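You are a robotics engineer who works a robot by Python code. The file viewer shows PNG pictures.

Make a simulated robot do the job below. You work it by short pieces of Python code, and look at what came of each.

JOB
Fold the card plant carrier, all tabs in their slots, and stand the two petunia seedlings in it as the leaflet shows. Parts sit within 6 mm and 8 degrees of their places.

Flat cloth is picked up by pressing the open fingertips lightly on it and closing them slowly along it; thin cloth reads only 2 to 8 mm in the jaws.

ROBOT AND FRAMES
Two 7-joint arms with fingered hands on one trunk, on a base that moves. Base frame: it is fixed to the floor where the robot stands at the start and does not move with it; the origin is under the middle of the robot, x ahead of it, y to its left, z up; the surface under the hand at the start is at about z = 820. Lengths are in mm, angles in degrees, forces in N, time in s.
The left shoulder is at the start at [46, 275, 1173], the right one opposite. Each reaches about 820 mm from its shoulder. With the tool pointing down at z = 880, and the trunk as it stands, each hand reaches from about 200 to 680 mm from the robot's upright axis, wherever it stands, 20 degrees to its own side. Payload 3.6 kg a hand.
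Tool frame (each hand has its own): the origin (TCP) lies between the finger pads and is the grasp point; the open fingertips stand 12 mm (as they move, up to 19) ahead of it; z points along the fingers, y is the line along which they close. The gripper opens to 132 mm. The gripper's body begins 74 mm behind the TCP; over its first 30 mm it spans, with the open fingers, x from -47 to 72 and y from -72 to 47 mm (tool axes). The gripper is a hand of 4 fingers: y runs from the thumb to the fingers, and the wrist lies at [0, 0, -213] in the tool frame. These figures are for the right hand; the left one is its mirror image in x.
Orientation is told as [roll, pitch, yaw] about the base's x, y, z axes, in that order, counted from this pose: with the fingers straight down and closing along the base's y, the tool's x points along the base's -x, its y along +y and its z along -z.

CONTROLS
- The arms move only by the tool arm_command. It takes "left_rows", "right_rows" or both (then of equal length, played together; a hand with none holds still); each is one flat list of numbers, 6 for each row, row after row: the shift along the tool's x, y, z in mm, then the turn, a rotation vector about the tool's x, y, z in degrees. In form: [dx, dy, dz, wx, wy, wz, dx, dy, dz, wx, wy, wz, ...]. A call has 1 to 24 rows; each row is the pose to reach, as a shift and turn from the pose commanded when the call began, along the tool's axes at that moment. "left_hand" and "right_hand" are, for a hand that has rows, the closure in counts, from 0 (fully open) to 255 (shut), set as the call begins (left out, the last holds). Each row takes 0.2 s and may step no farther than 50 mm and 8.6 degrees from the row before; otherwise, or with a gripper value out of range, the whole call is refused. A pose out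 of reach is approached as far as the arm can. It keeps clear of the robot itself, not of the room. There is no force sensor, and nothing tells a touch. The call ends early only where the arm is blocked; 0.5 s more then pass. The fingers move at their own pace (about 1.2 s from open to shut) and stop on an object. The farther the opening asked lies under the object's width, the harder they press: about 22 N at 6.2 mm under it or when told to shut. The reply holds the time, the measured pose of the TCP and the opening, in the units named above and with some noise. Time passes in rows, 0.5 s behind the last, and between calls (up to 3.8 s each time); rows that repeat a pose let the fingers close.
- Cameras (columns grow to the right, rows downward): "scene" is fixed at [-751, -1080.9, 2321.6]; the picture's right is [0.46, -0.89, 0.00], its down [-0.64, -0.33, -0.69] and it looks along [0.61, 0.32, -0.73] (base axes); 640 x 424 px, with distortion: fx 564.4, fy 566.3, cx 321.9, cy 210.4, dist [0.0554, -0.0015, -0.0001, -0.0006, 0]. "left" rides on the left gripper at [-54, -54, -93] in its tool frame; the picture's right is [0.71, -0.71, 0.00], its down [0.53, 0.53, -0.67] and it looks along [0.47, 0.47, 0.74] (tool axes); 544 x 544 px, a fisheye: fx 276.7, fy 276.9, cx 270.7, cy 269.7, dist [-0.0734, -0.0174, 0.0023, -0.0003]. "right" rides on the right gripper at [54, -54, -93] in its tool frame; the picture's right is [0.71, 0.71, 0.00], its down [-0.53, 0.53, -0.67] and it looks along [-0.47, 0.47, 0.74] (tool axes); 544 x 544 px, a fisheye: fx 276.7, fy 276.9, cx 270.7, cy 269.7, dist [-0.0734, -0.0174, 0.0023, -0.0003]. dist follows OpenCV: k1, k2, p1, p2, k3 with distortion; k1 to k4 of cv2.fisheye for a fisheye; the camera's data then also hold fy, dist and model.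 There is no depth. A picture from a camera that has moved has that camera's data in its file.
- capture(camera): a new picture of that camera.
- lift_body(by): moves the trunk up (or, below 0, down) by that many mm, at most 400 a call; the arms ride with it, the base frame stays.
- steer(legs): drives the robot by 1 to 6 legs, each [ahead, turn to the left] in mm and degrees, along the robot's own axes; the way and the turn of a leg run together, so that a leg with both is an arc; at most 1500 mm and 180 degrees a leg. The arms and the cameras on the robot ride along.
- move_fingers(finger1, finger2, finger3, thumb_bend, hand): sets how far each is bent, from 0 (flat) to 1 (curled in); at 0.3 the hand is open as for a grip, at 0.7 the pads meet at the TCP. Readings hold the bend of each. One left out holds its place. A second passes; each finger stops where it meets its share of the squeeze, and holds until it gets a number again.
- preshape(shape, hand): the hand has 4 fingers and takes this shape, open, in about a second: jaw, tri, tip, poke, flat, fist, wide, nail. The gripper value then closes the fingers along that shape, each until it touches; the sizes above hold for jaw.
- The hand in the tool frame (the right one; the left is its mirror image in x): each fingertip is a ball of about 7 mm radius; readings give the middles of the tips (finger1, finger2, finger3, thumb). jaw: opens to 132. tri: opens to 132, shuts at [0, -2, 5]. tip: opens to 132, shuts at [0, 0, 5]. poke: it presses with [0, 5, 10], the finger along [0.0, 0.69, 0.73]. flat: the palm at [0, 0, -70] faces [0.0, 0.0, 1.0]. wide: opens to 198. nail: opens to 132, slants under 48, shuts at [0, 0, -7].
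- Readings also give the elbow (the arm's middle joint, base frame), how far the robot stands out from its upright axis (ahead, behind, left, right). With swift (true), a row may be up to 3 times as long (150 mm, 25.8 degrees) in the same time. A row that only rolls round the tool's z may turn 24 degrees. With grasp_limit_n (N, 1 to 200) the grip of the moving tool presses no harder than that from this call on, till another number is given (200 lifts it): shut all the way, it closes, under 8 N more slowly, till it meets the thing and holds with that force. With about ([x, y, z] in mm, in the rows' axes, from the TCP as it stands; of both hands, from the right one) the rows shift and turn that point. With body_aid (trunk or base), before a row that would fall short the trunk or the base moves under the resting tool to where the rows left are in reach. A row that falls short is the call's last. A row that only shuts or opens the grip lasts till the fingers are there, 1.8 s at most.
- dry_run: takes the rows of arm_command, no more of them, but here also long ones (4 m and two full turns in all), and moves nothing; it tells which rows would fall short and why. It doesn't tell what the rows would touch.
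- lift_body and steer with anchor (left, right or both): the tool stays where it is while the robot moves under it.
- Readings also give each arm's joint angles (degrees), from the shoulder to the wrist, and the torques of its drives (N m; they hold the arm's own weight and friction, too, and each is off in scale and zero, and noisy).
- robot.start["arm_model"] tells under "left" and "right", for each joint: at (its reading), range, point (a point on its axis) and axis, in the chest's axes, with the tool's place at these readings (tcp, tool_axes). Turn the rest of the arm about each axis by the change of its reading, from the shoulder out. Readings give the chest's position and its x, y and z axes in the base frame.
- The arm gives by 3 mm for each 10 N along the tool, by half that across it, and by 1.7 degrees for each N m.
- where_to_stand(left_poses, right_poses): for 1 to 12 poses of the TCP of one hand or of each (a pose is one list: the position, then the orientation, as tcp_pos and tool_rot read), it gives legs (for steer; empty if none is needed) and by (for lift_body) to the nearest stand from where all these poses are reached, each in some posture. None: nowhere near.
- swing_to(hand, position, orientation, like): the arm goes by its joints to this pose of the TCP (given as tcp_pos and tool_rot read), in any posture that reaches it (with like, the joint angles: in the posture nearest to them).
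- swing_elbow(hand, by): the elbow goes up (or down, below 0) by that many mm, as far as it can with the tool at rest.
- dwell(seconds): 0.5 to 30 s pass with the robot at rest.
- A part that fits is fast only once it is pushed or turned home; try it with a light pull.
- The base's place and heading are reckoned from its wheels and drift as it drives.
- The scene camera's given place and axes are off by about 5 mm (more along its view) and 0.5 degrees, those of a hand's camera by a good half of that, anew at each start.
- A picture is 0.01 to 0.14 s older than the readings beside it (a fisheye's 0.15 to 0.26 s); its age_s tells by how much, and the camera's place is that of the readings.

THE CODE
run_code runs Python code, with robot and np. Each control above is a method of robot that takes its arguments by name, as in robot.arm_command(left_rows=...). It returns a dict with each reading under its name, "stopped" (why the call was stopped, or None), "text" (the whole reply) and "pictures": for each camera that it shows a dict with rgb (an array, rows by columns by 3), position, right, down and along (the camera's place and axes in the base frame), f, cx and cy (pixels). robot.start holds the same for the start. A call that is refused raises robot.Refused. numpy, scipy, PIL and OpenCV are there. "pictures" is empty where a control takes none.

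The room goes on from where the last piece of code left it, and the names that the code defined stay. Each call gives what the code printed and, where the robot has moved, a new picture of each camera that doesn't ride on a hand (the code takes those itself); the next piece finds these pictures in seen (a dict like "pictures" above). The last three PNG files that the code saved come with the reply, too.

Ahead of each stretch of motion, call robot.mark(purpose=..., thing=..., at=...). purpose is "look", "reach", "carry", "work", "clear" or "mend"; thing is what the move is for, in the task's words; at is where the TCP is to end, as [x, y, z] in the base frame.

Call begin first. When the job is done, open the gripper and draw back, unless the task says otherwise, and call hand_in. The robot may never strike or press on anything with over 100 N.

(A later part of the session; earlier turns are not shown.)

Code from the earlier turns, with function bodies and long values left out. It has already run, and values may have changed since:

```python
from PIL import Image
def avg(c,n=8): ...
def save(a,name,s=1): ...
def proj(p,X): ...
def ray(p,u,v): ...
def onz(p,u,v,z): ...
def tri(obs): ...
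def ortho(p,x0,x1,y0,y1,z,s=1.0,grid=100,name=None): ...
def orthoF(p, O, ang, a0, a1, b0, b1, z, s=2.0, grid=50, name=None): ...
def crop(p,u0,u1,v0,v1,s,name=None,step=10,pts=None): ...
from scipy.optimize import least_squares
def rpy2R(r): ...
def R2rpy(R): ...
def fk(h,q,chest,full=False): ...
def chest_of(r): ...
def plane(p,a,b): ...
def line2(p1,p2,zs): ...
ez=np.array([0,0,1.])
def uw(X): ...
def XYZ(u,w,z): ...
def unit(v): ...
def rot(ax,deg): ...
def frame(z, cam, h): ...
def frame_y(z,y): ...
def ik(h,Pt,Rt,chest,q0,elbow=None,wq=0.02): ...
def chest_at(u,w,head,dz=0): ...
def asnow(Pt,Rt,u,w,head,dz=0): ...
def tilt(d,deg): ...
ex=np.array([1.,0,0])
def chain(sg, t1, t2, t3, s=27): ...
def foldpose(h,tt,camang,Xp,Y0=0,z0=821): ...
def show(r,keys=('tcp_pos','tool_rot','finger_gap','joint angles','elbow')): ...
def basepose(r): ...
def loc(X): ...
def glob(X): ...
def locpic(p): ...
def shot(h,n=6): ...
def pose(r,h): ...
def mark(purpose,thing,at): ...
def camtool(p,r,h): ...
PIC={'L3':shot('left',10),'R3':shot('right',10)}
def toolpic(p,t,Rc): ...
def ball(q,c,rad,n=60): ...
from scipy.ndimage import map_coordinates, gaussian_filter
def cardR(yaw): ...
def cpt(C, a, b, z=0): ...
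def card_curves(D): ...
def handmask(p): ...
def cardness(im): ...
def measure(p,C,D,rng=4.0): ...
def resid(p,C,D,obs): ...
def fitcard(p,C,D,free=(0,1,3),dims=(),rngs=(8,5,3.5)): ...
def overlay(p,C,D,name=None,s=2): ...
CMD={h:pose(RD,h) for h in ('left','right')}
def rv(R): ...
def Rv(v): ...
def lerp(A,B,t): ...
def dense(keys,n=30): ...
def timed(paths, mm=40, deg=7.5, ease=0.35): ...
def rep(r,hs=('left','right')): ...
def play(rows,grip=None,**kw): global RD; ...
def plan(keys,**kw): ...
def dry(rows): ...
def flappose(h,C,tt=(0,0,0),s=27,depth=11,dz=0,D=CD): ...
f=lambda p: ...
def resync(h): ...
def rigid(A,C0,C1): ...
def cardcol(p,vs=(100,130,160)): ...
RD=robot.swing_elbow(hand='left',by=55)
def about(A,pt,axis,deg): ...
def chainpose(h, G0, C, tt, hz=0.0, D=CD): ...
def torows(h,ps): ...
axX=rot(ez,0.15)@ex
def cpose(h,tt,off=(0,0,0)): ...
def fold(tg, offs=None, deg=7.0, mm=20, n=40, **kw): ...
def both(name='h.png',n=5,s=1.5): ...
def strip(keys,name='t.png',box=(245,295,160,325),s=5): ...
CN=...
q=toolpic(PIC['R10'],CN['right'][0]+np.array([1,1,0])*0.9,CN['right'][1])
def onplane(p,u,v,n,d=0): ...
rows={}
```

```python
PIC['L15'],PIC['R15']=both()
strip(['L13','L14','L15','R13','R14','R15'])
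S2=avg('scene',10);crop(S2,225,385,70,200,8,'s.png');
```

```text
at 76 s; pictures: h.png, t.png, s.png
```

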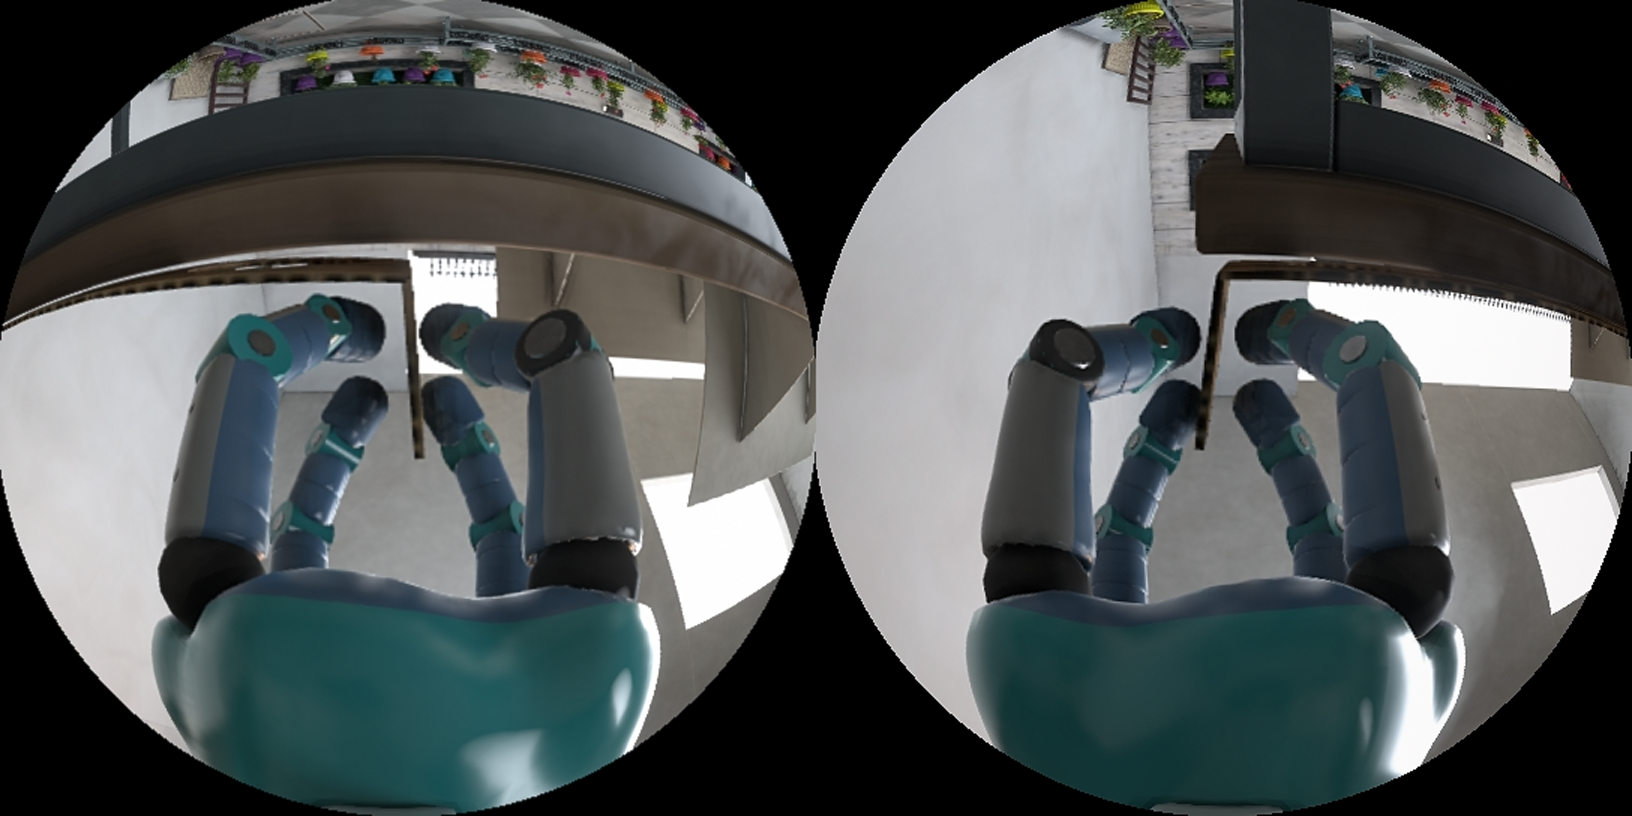

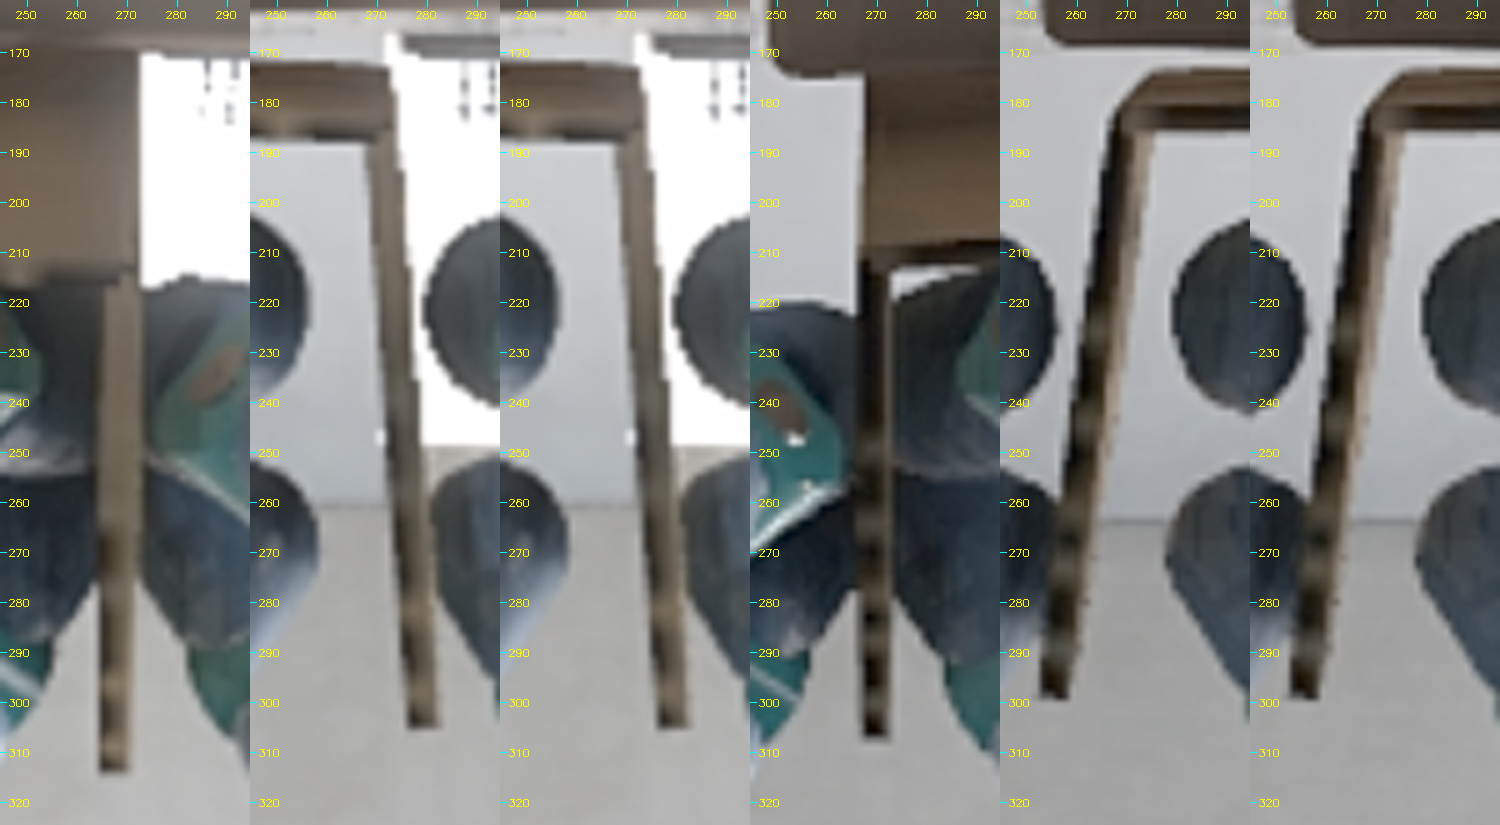

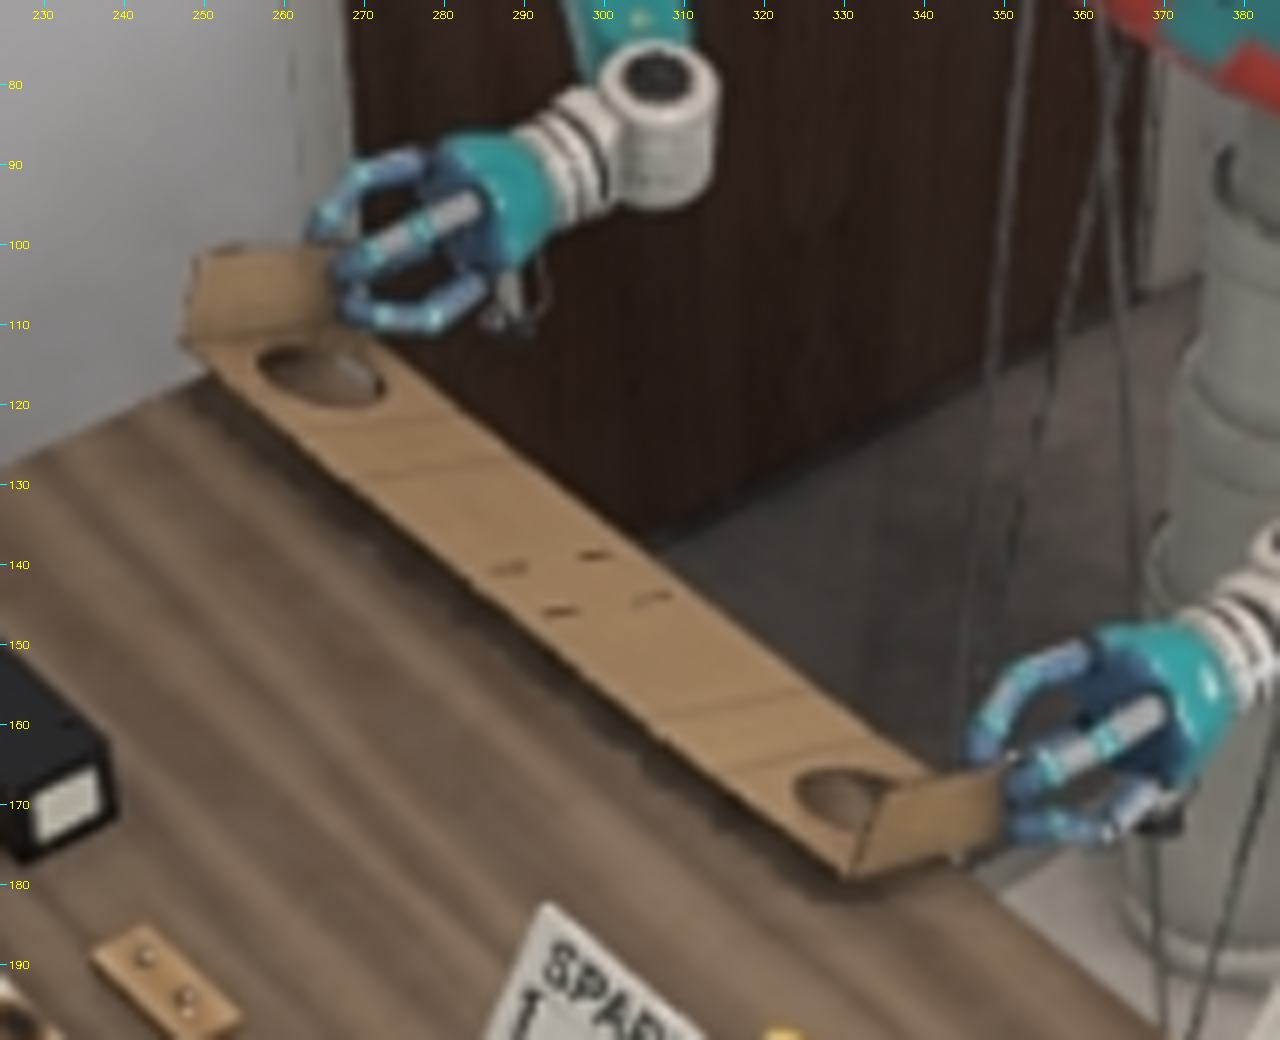

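```python
rows={}
for h in ('left','right'):
    sg=1 if h=='left' else -1;A=CMD[h];c3=A[0]-26.3*ez
    rows[h]=[]
    for t,x,z in ((0.0,3,0.5),(0.15,6,1.5),(0.4,6,2),(0.7,3,2),(0.9,0,2),(1,-2,2)):
        B=about(A,c3,sg*axX,-20*t);rows[h].append((B[0]+[x,0,z],B[1]))
play({h:v[:2] for h,v in rows.items()})
play({h:v[2:]+v[-1:] for h,v in rows.items()},grip={'left':198,'right':198})
PIC['L16'],PIC['R16']=both()
strip(['L16','R16'],box=(200,340,150,325),s=5)
```

```text
t 77.1 stopped: None
  left [522.96 302.24 851.7 ] err [ 0.01 -0.08  1.14] [ 0.2  -0.21 -0.17] gap 20.3 q [ 18.  48. -52. 105. -57. -50.  64.] elb [113. 497. 940.]
      tips [[-16.0, 0.0, 5.0], [0.4, 16.3, 5.3], [15.0, -0.1, 4.9], [0.4, -16.2, 5.2]] tq [6.76, 6.95, 3.99, 4.28, -0.42, -0.21, -0.08]
  right [ 523.7  -244.12  849.2 ] err [ 1.96  0.56 -2.36] [-0.01 -0.12  0.07] gap 19.8 q [ 18.  44. -55. 110. -54. -62.  56.] elb [ 155. -470.  924.]
      tips [[16.8, -0.1, 5.3], [0.7, 15.6, 6.4], [-16.1, -0.1, 4.7], [0.4, -16.6, 4.8]] tq [7.84, 2.93, 3.06, 4.36, -0.51, -0.17, -0.06]
t 78.5 stopped: None
  left [516.53 309.47 848.7 ] err [ 1.6  -0.47 -0.81] [ 0.2  -0.21 -0.22] gap 30.9 q [ 15.  48. -48. 106. -59. -47.  81.] elb [ 94. 495. 937.]
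      tips [[-21.1, -0.7, 4.8], [0.5, 22.6, 5.4], [22.8, 0.3, 4.1], [-0.1, -20.7, 4.9]] tq [7.13, 7.21, 4.22, 4.17, -0.3, -0.24, -0.08]
  right [ 515.07 -251.97  849.  ] err [ 1.32  0.33 -1.51] [-0.01 -0.42  0.1 ] gap 30.3 q [ 14.  44. -51. 111. -55. -59.  72.] elb [ 134. -477.  921.]
      tips [[20.3, 0.1, 4.7], [-0.2, 20.2, 6.0], [-22.0, -0.5, 4.6], [0.7, -20.0, 4.9]] tq [7.15, 3.39, 3.07, 4.65, -0.49, -0.14, -0.03]
at 79 s; pictures: scene, h.png, t.png
```

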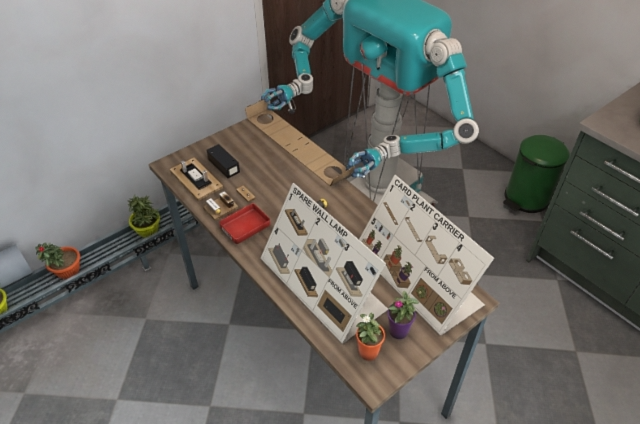

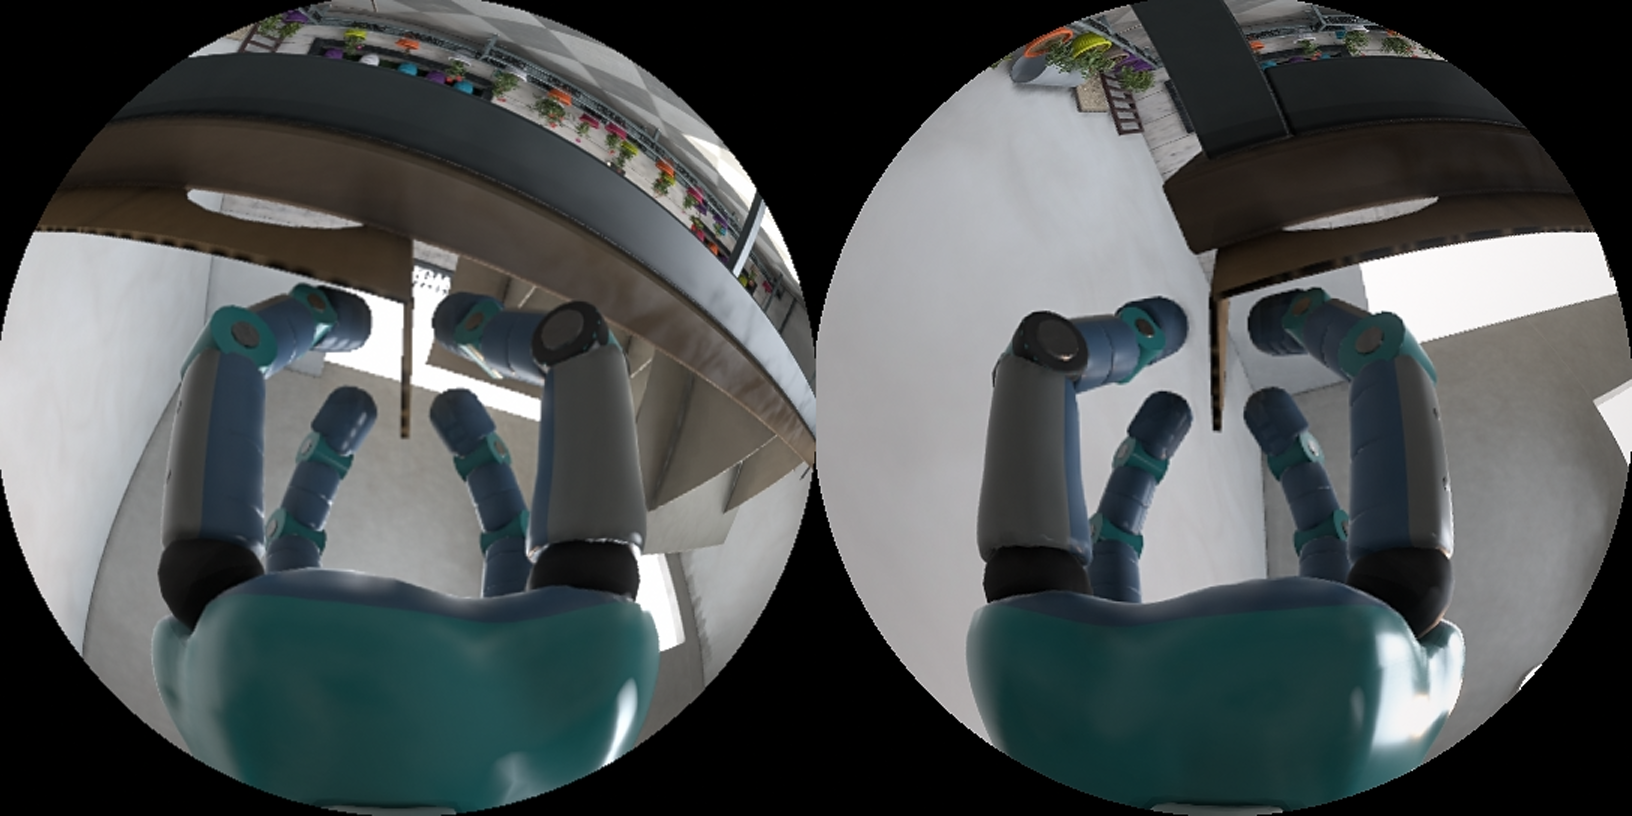

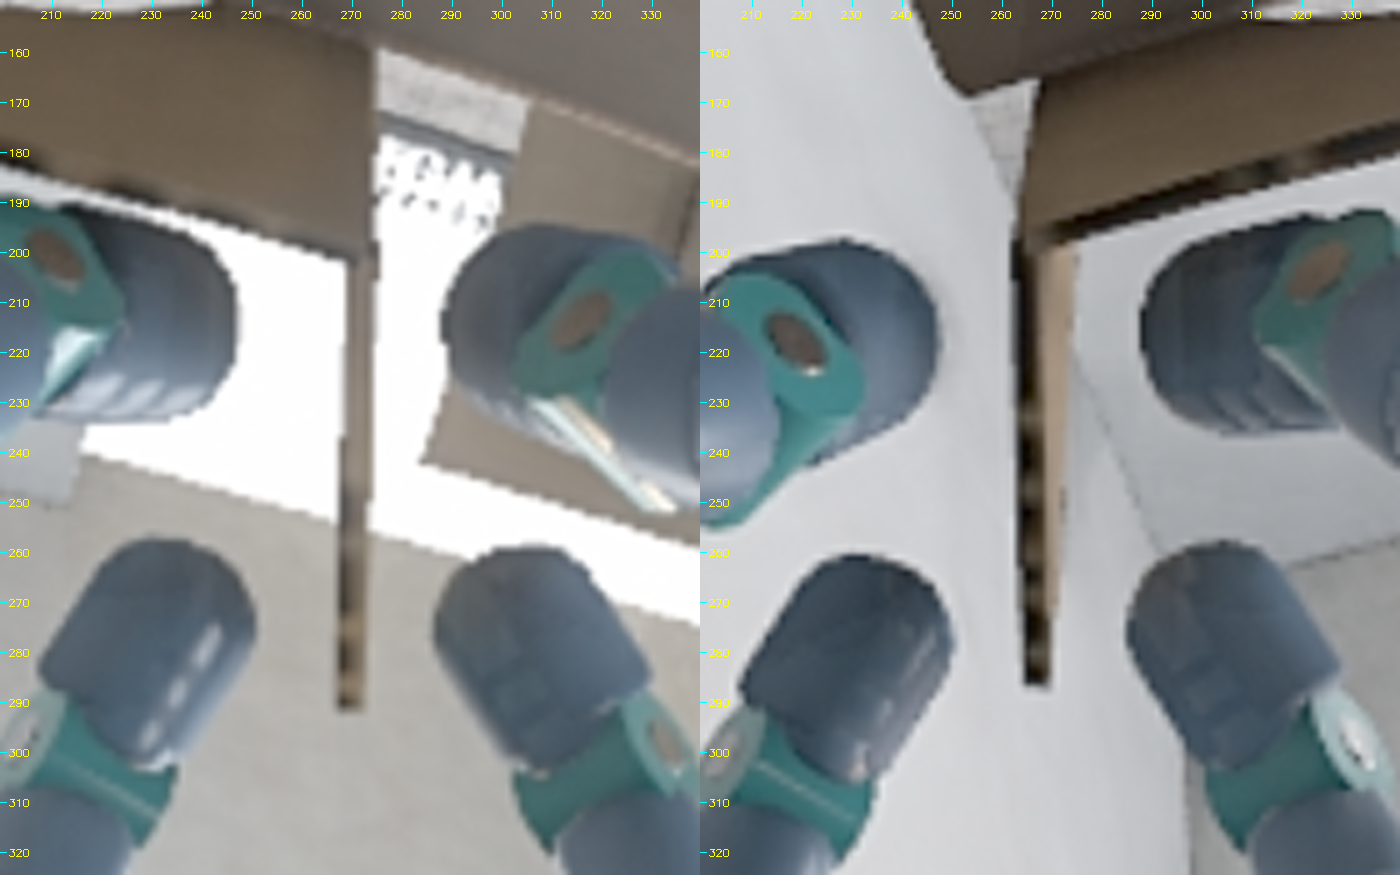

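```python
PIC['L16'],PIC['R16']=both(n=10)
TIPS={'L4':[[-72.8,0,5.1],[0.1,72.8,5.2],[72.5,0.1,5.3],[-0.5,-72.8,4.0]],'R4':[[72.0,-0.4,5.2],[-0.1,73.5,5.1],[-73.5,-0.3,4.0],[0.5,-72.6,4.5]],
 'L16':RD['left_fingertips'],'R16':RD['right_fingertips'],'L15':[[-16.0,0,5],[0.4,16.3,5.3],[15.9,0.1,4.9],[0.4,-16.2,5.2]],'R15':[[16.8,-0.1,5.3],[0.7,15.6,6.4],[-16.1,-0.1,4.7],[0.4,-16.6,4.8]]}
def samp(im,uv): return np.stack([map_coordinates(im[...,c],[uv[:,1],uv[:,0]],order=1) for c in range(3)],-1)
def camx(h,x): return CN[h][0]+x[:3],Rv(x[3:6])@CN[h][1]
def tipobs(h,k,x,rad,rg):
    q=toolpic(PIC[k],*camx(h,x));out=[]
    for c in TIPS[k]:
        c=np.array(c,float);rr=np.hypot(*c[:2]);er=np.r_[c[:2]/rr,0]
        dd=unit(ez-er*np.interp(rr,[8,20,73],[0.95,0.7,0.1]))
        c0=proj(q,c);d2=unit(proj(q,c+dd)-c0)
        for b in ball(q,c,rad,48):
            n=unit(b-c0)
            if n@d2<0.3: continue
            s=np.linspace(-rg,rg,49);v=samp(PIC[k]['rgb'],b+s[:,None]*n)
            g=np.linalg.norm(np.gradient(gaussian_filter(v,(2,0)),axis=0),axis=1);j=g.argmax()
            if j in (0,48) or np.linalg.norm(v[min(j+8,48)]-v[max(j-8,0)])<25: continue
            w=np.clip(g-0.7*g[j],0,None);uv=b+n*(w@s)/w.sum()
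            D=ray(toolpic(PIC[k],np.zeros(3),np.eye(3)),*uv);out.append((c,dd,D,uv))
    return out
CAL={}
for h,ks in (('left',['L4','L16','L15']),('right',['R4','R16','R15'])):
    x=np.r_[np.zeros(6),8.3,0]
    for rg in (9,6,4):
        obs=[o for k in ks for o in tipobs(h,k,x,x[6],rg)]
        c=np.array([o[0] for o in obs]);dd=np.array([o[1] for o in obs]);D=np.array([o[2] for o in obs])
        def f(x):
            t,Rc=camx(h,x);return np.r_[np.linalg.norm(np.cross(c+x[7]*dd-t,D@Rc.T),axis=1)-x[6],x[:3]*0.1,x[3:6]*1.0]
        s=least_squares(f,x,loss='soft_l1',f_scale=0.3);x=s.x
    CAL[h]=x;print(h,x,len(obs),np.median(np.abs(s.fun)))
ims=[]
for h,k in (('left','L16'),('right','R16')):
    q=toolpic(PIC[k],*camx(h,CAL[h]));ims.append(crop(q,200,340,180,320,5,pts=np.vstack([ball(q,np.array(c),CAL[h][6],30) for c in TIPS[k]])))
Image.fromarray(np.hstack(ims)).save('t.png')
```

```text
left [ 6.9   0.38 -0.36 -1.   -1.72 -0.12  7.79 -1.41] 195 0.27039382940344847
right [ 0.26  1.14  0.71 -0.61 -0.55  0.16  8.7  -3.91] 218 0.41375157963005815
at 79 s; pictures: h.png, t.png
```

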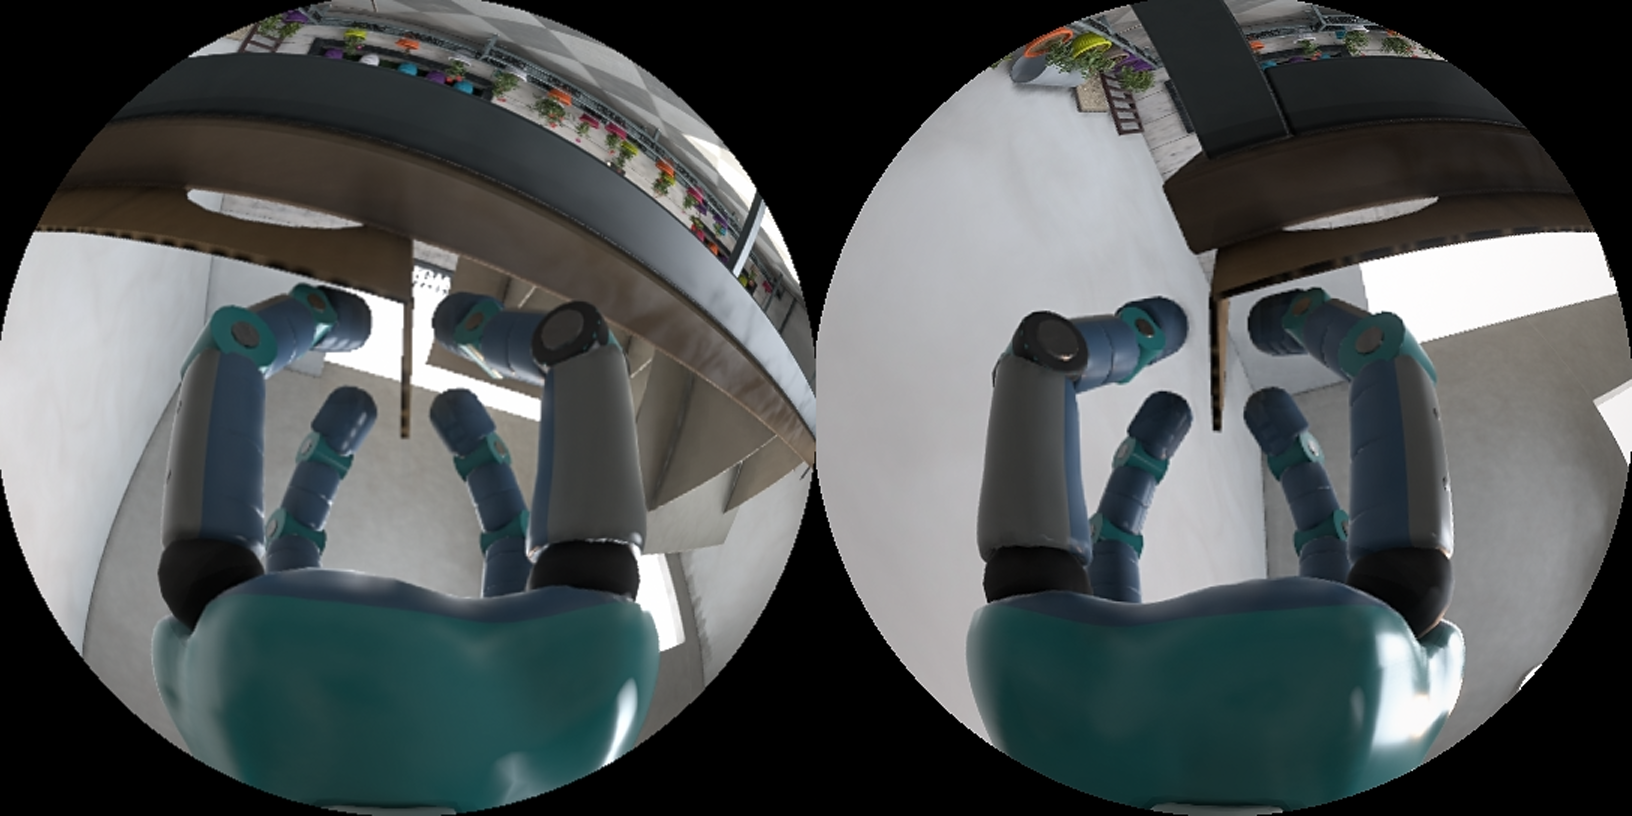

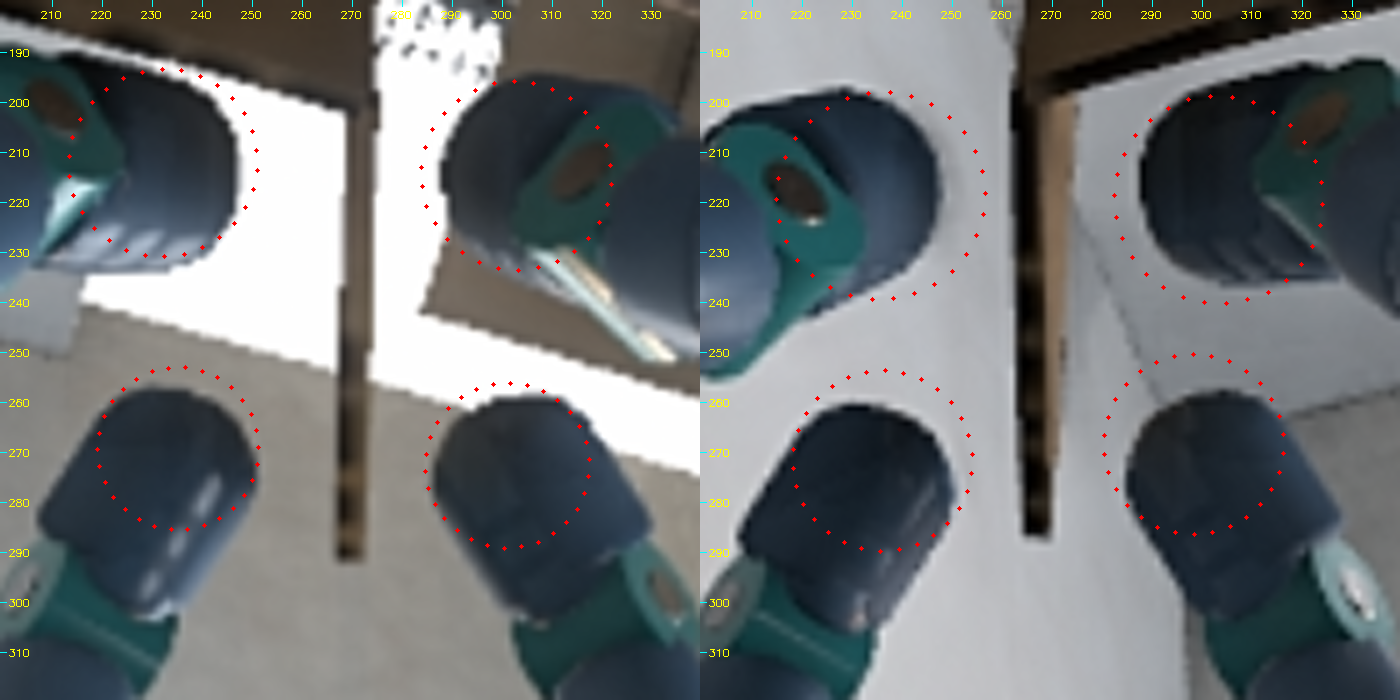

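```python
axX=rot(ez,0.25)@ex;axY=np.cross(ez,axX)
def fdir(h,a): sg=1 if h=='left' else -1;return sg*axY*np.cos(np.radians(a))+ez*np.sin(np.radians(a))
C3={'left':CMD['left'][0]-28.2*fdir('left',71)+1.0*fdir('left',-19)-0.5*axX,
    'right':CMD['right'][0]-29.5*fdir('right',71)+0.8*fdir('right',-19)+3*axX}
print(C3)
SS={'left':25.,'right':25.};HZ={'left':0.,'right':0.}
G0={h:(C3[h]+25*fdir(h,0),frame(axX,-fdir(h,0),h)) for h in C3}
TT={h:np.array([0,0,71.]) for h in C3};OFF={h:np.zeros(3) for h in C3}
T={h:cpose(h,TT[h]) for h in C3}
for h in T: print(h,T[h][0]-CMD[h][0],rv(T[h][1]@CMD[h][1].T))
mark('reach','card plant carrier, end flaps',T['left'][0])
play({h:[lerp(CMD[h],T[h],0.6),T[h]] for h in T})
play({h:[T[h]]*2 for h in T},grip={'left':255,'right':255})
PIC['L17'],PIC['R17']=both()
strip(['L17','R17'],box=(200,340,150,325),s=5)
```

```text
{'left': array([514.47, 301.7 , 822.52]), 'right': array([ 516.72, -243.43,  822.36])}
left [-0.5  -0.1  -3.35] [ 1.   -0.75  0.37]
right [ 3.    0.72 -4.52] [-0.91 -2.86  1.71]
t 79.3 stopped: None
  left [514.32 310.   846.8 ] err [-0.11  0.16  0.64] [-0.1  -0.   -0.05] gap 30.9 q [ 14.  47. -48. 105. -61. -48.  81.] elb [ 94. 495. 927.]
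      tips [[-21.1, -0.7, 4.8], [0.5, 22.6, 5.4], [22.8, 0.3, 4.1], [-0.1, -20.7, 4.9]] tq [6.67, 6.36, 4.16, 4.28, -0.4, -0.26, -0.03]
  right [ 518.02 -251.54  843.3 ] err [ 1.26  0.03 -2.7 ] [-0.1  -0.    0.25] gap 30.3 q [ 14.  44. -52. 108. -60. -57.  76.] elb [ 135. -475.  920.]
      tips [[20.3, 0.1, 4.7], [-0.2, 20.2, 6.0], [-22.0, -0.5, 4.6], [0.7, -20.0, 4.9]] tq [8.1, 3.47, 2.67, 4.02, -0.46, -0.15, 0.08]
t 81.3 stopped: None
  left [514.42 309.82 847.  ] err [-0.01 -0.02  0.84] [-0.1  -0.   -0.05] gap 4.4 q [ 14.  47. -48. 105. -61. -47.  81.] elb [ 94. 495. 927.]
      tips [[-7.5, 0.4, 4.8], [0.3, 6.8, 4.5], [8.3, 0.8, 3.9], [-0.4, -8.4, 3.5]] tq [6.46, 7.08, 4.03, 4.31, -0.45, -0.17, 0.01]
  right [ 518.11 -251.72  843.3 ] err [ 1.35 -0.15 -2.7 ] [-0.1  -0.    0.25] gap 4.4 q [ 14.  44. -52. 108. -60. -57.  76.] elb [ 135. -475.  920.]
      tips [[6.8, 0.5, 5.0], [-0.9, 6.2, 4.9], [-8.7, 0.2, 4.4], [-0.2, -6.8, 4.0]] tq [7.82, 3.42, 2.73, 4.57, -0.46, -0.17, 0.02]
at 81 s; pictures: scene, h.png, t.png
```

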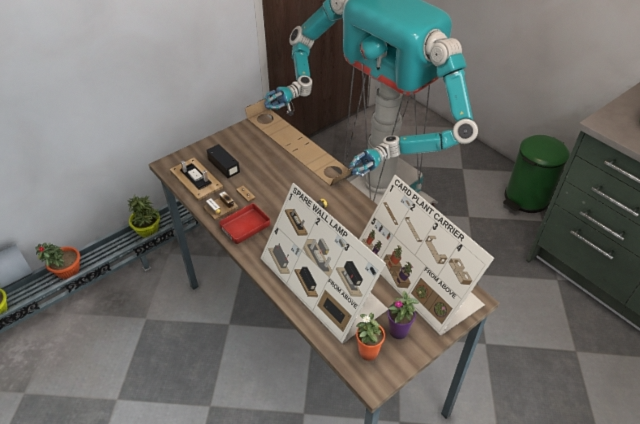

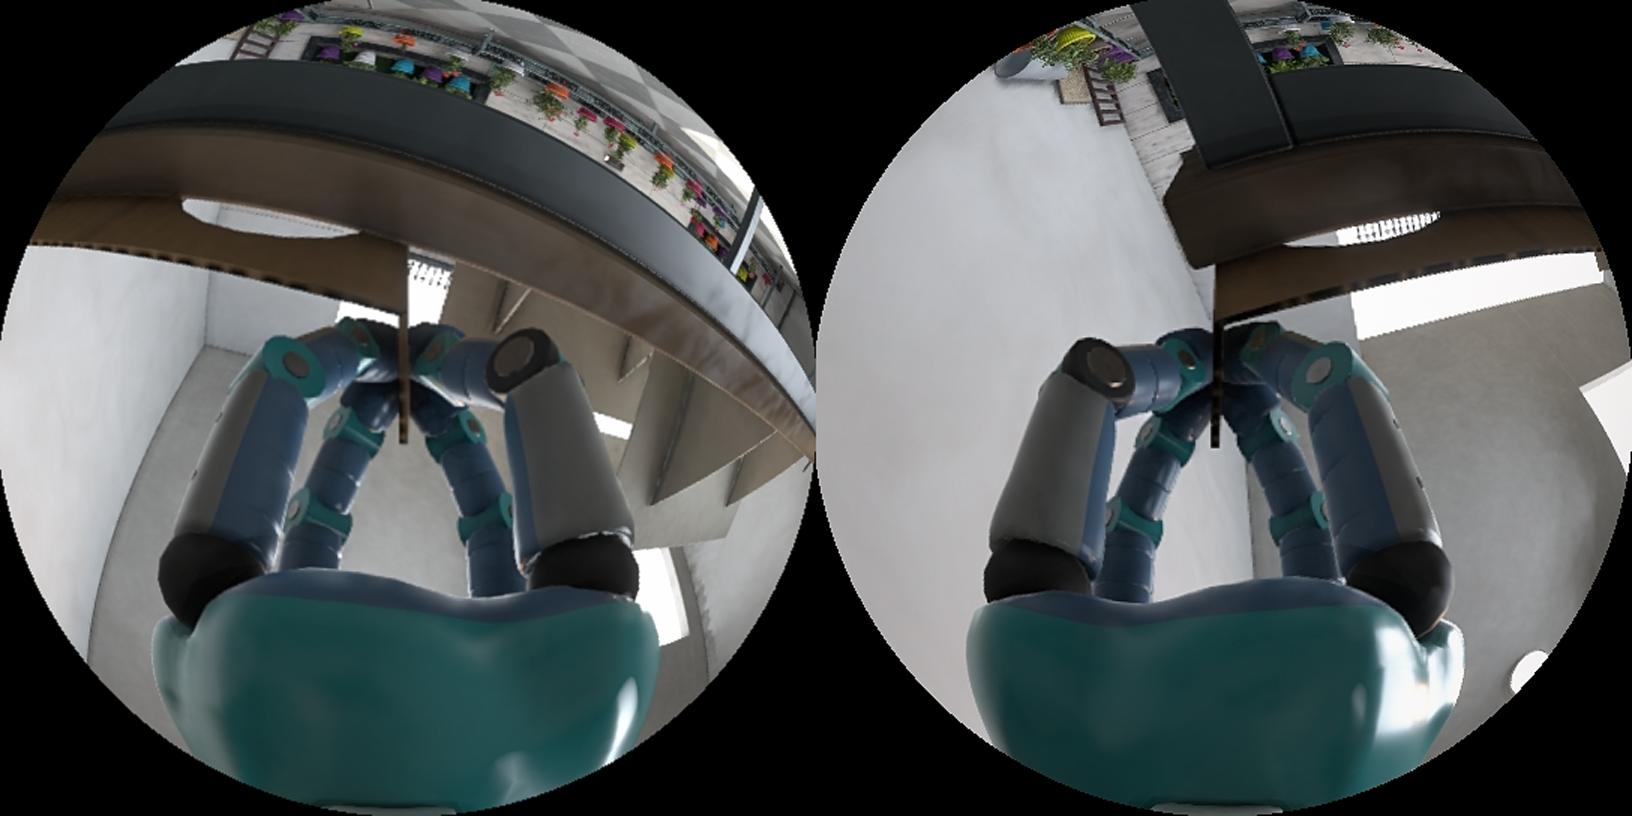

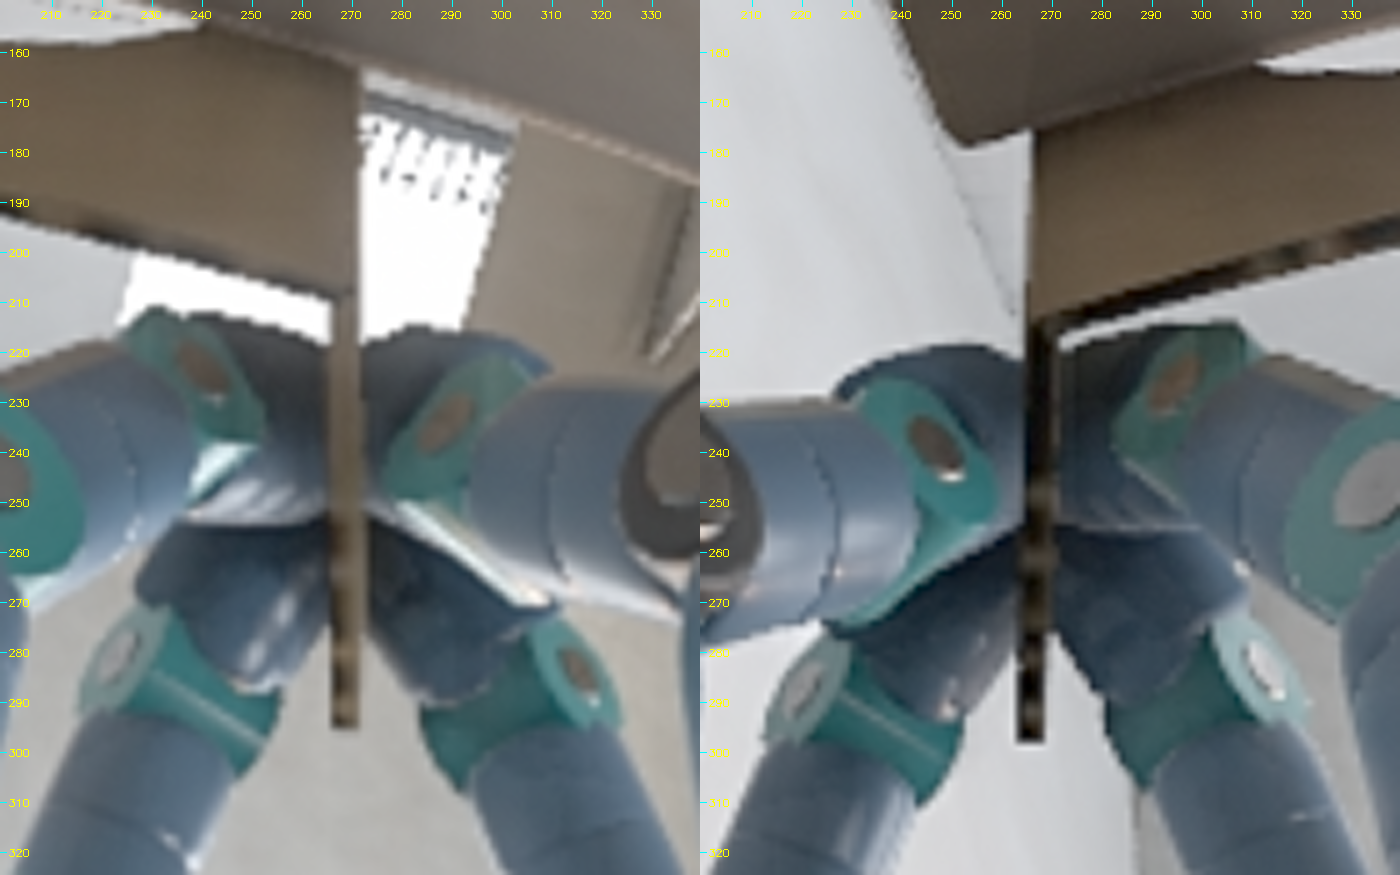

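```python
SS={'left':26.,'right':23.7}
for h in C3:
    C3[h]=CMD[h][0]-SS[h]*fdir(h,71);G0[h]=(C3[h]+SS[h]*fdir(h,0),frame(axX,-fdir(h,0),h))
def path(h,keys,n=30):
    ks=[np.r_[TT[h],OFF[h]]]+[np.array(k,float) for k in keys]
    v=np.array([ks[i]+(ks[i+1]-ks[i])*t for i in range(len(ks)-1) for t in np.linspace(0,1,n,endpoint=False)]+[ks[-1]])
    w=n//3;pad=np.vstack([2*v[0]-v[w:0:-1],v,2*v[-1]-v[-2:-w-2:-1]]);v=np.array([pad[i:i+2*w+1].mean(0) for i in range(len(v))])
    TT[h]=ks[-1][:3];OFF[h]=ks[-1][3:]
    return [cpose(h,x[:3],x[3:]) for x in v]
def fold2(tg,mm=16,deg=7,**kw): return play(timed({h:path(h,k) for h,k in tg.items()},mm=mm,deg=deg),**kw)
mark('work','card plant carrier, top panels',cpose('left',(0,90,90),(28,0,1))[0])
k=[(0,0,91,3,0,0.8),(0,16,91,24,0,1.5),(0,55,90,28,0,1.5)]
fold2({'left':k,'right':k},mm=13)
PIC['L18'],PIC['R18']=both()
```

```text
t 84.4 stopped: None
  left [543.46 236.38 919.8 ] err [ 0.71 -1.06 -0.11] [ 0.1   0.21 -0.03] gap 4.9 q [ 37.  48. -66. 113. -42. -67.  -1.] elb [195. 486. 981.]
      tips [[-6.2, -0.2, 5.3], [0.3, 6.8, 4.5], [8.3, 0.8, 3.9], [-0.4, -8.4, 3.5]] tq [8.4, 4.59, 3.77, 3.6, -0.33, 0.39, 0.01]
  right [ 545.61 -182.28  918.9 ] err [ 1.16 -0.48 -1.7 ] [-0.1  -0.14  0.36] gap 4.1 q [ 37.  44. -67. 114. -43. -75.  -5.] elb [ 236. -454.  966.]
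      tips [[6.8, 0.5, 5.0], [-0.9, 6.2, 4.9], [-8.4, -0.4, 3.7], [-0.2, -6.8, 4.0]] tq [10.37, 1.74, 3.05, 3.64, -0.27, 0.65, 0.08]
at 85 s; pictures: scene, h.png
```

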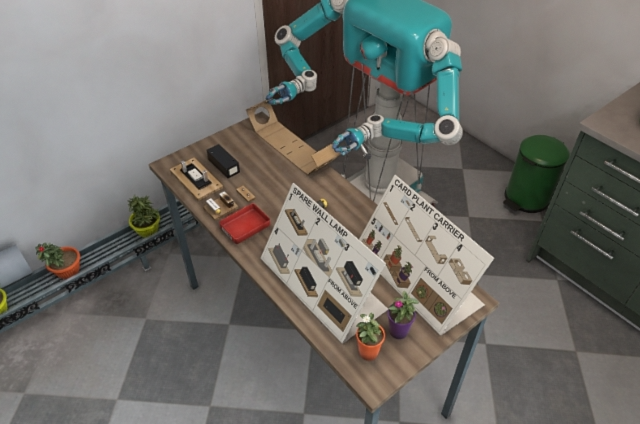

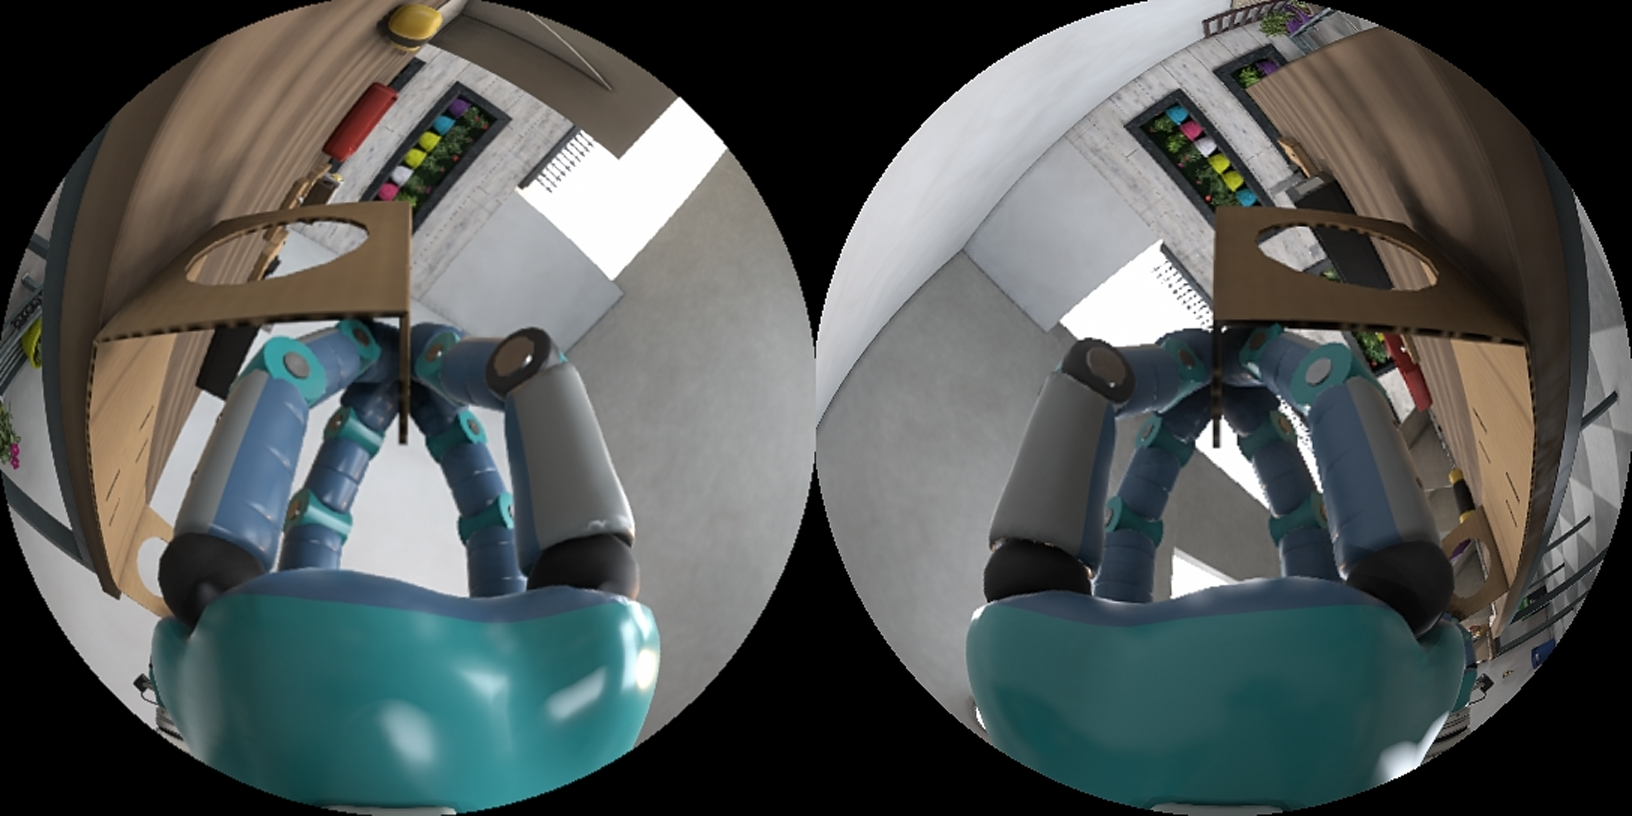

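```python
k=[(0,98,90,28,0,1.2)]
fold2({'left':k,'right':k},mm=14)
PIC['L19'],PIC['R19']=both(n=8)
dry({'right':[cpose('right',t,(28,0,1)) for t in [(20,95,82),(45,95,77),(70,90,76),(95,72,76),(112,60,78),(95,78,97),(90,90,90)]]})
```

```text
t 86.7 stopped: None
  left [545.11 161.89 918.1 ] err [ 2.03  0.18 -0.09] [ 0.1  -0.16  0.17] gap 4.9 q [ 49.  39. -78. 108. -39. -79. -42.] elb [249. 431. 987.]
      tips [[-6.2, -0.2, 5.3], [-0.4, 5.6, 5.4], [8.3, 0.8, 3.9], [-0.4, -8.4, 3.5]] tq [9.4, 4.03, 4.46, 2.65, -0.41, 0.0, -0.02]
  right [ 544.87 -106.07  919.2 ] err [ 0.74  0.4  -1.32] [ 0.1  -0.08  0.09] gap 3.6 q [ 49.  34. -78. 108. -38. -86. -45.] elb [ 292. -387.  977.]
      tips [[6.8, 0.5, 5.0], [-0.9, 6.2, 4.9], [-8.4, -0.4, 3.7], [-0.1, -6.6, 5.3]] tq [11.93, 1.35, 3.28, 2.74, -0.32, -0.04, -0.01]
every row is in reach
right fingertips at the last pose, as now bent (base frame): [[954.0, -135.0, 854.0], [954.0, -135.0, 845.0], [950.0, -144.0, 843.0], [949.0, -143.0, 854.0]]
at 87 s; pictures: scene, h.png
```

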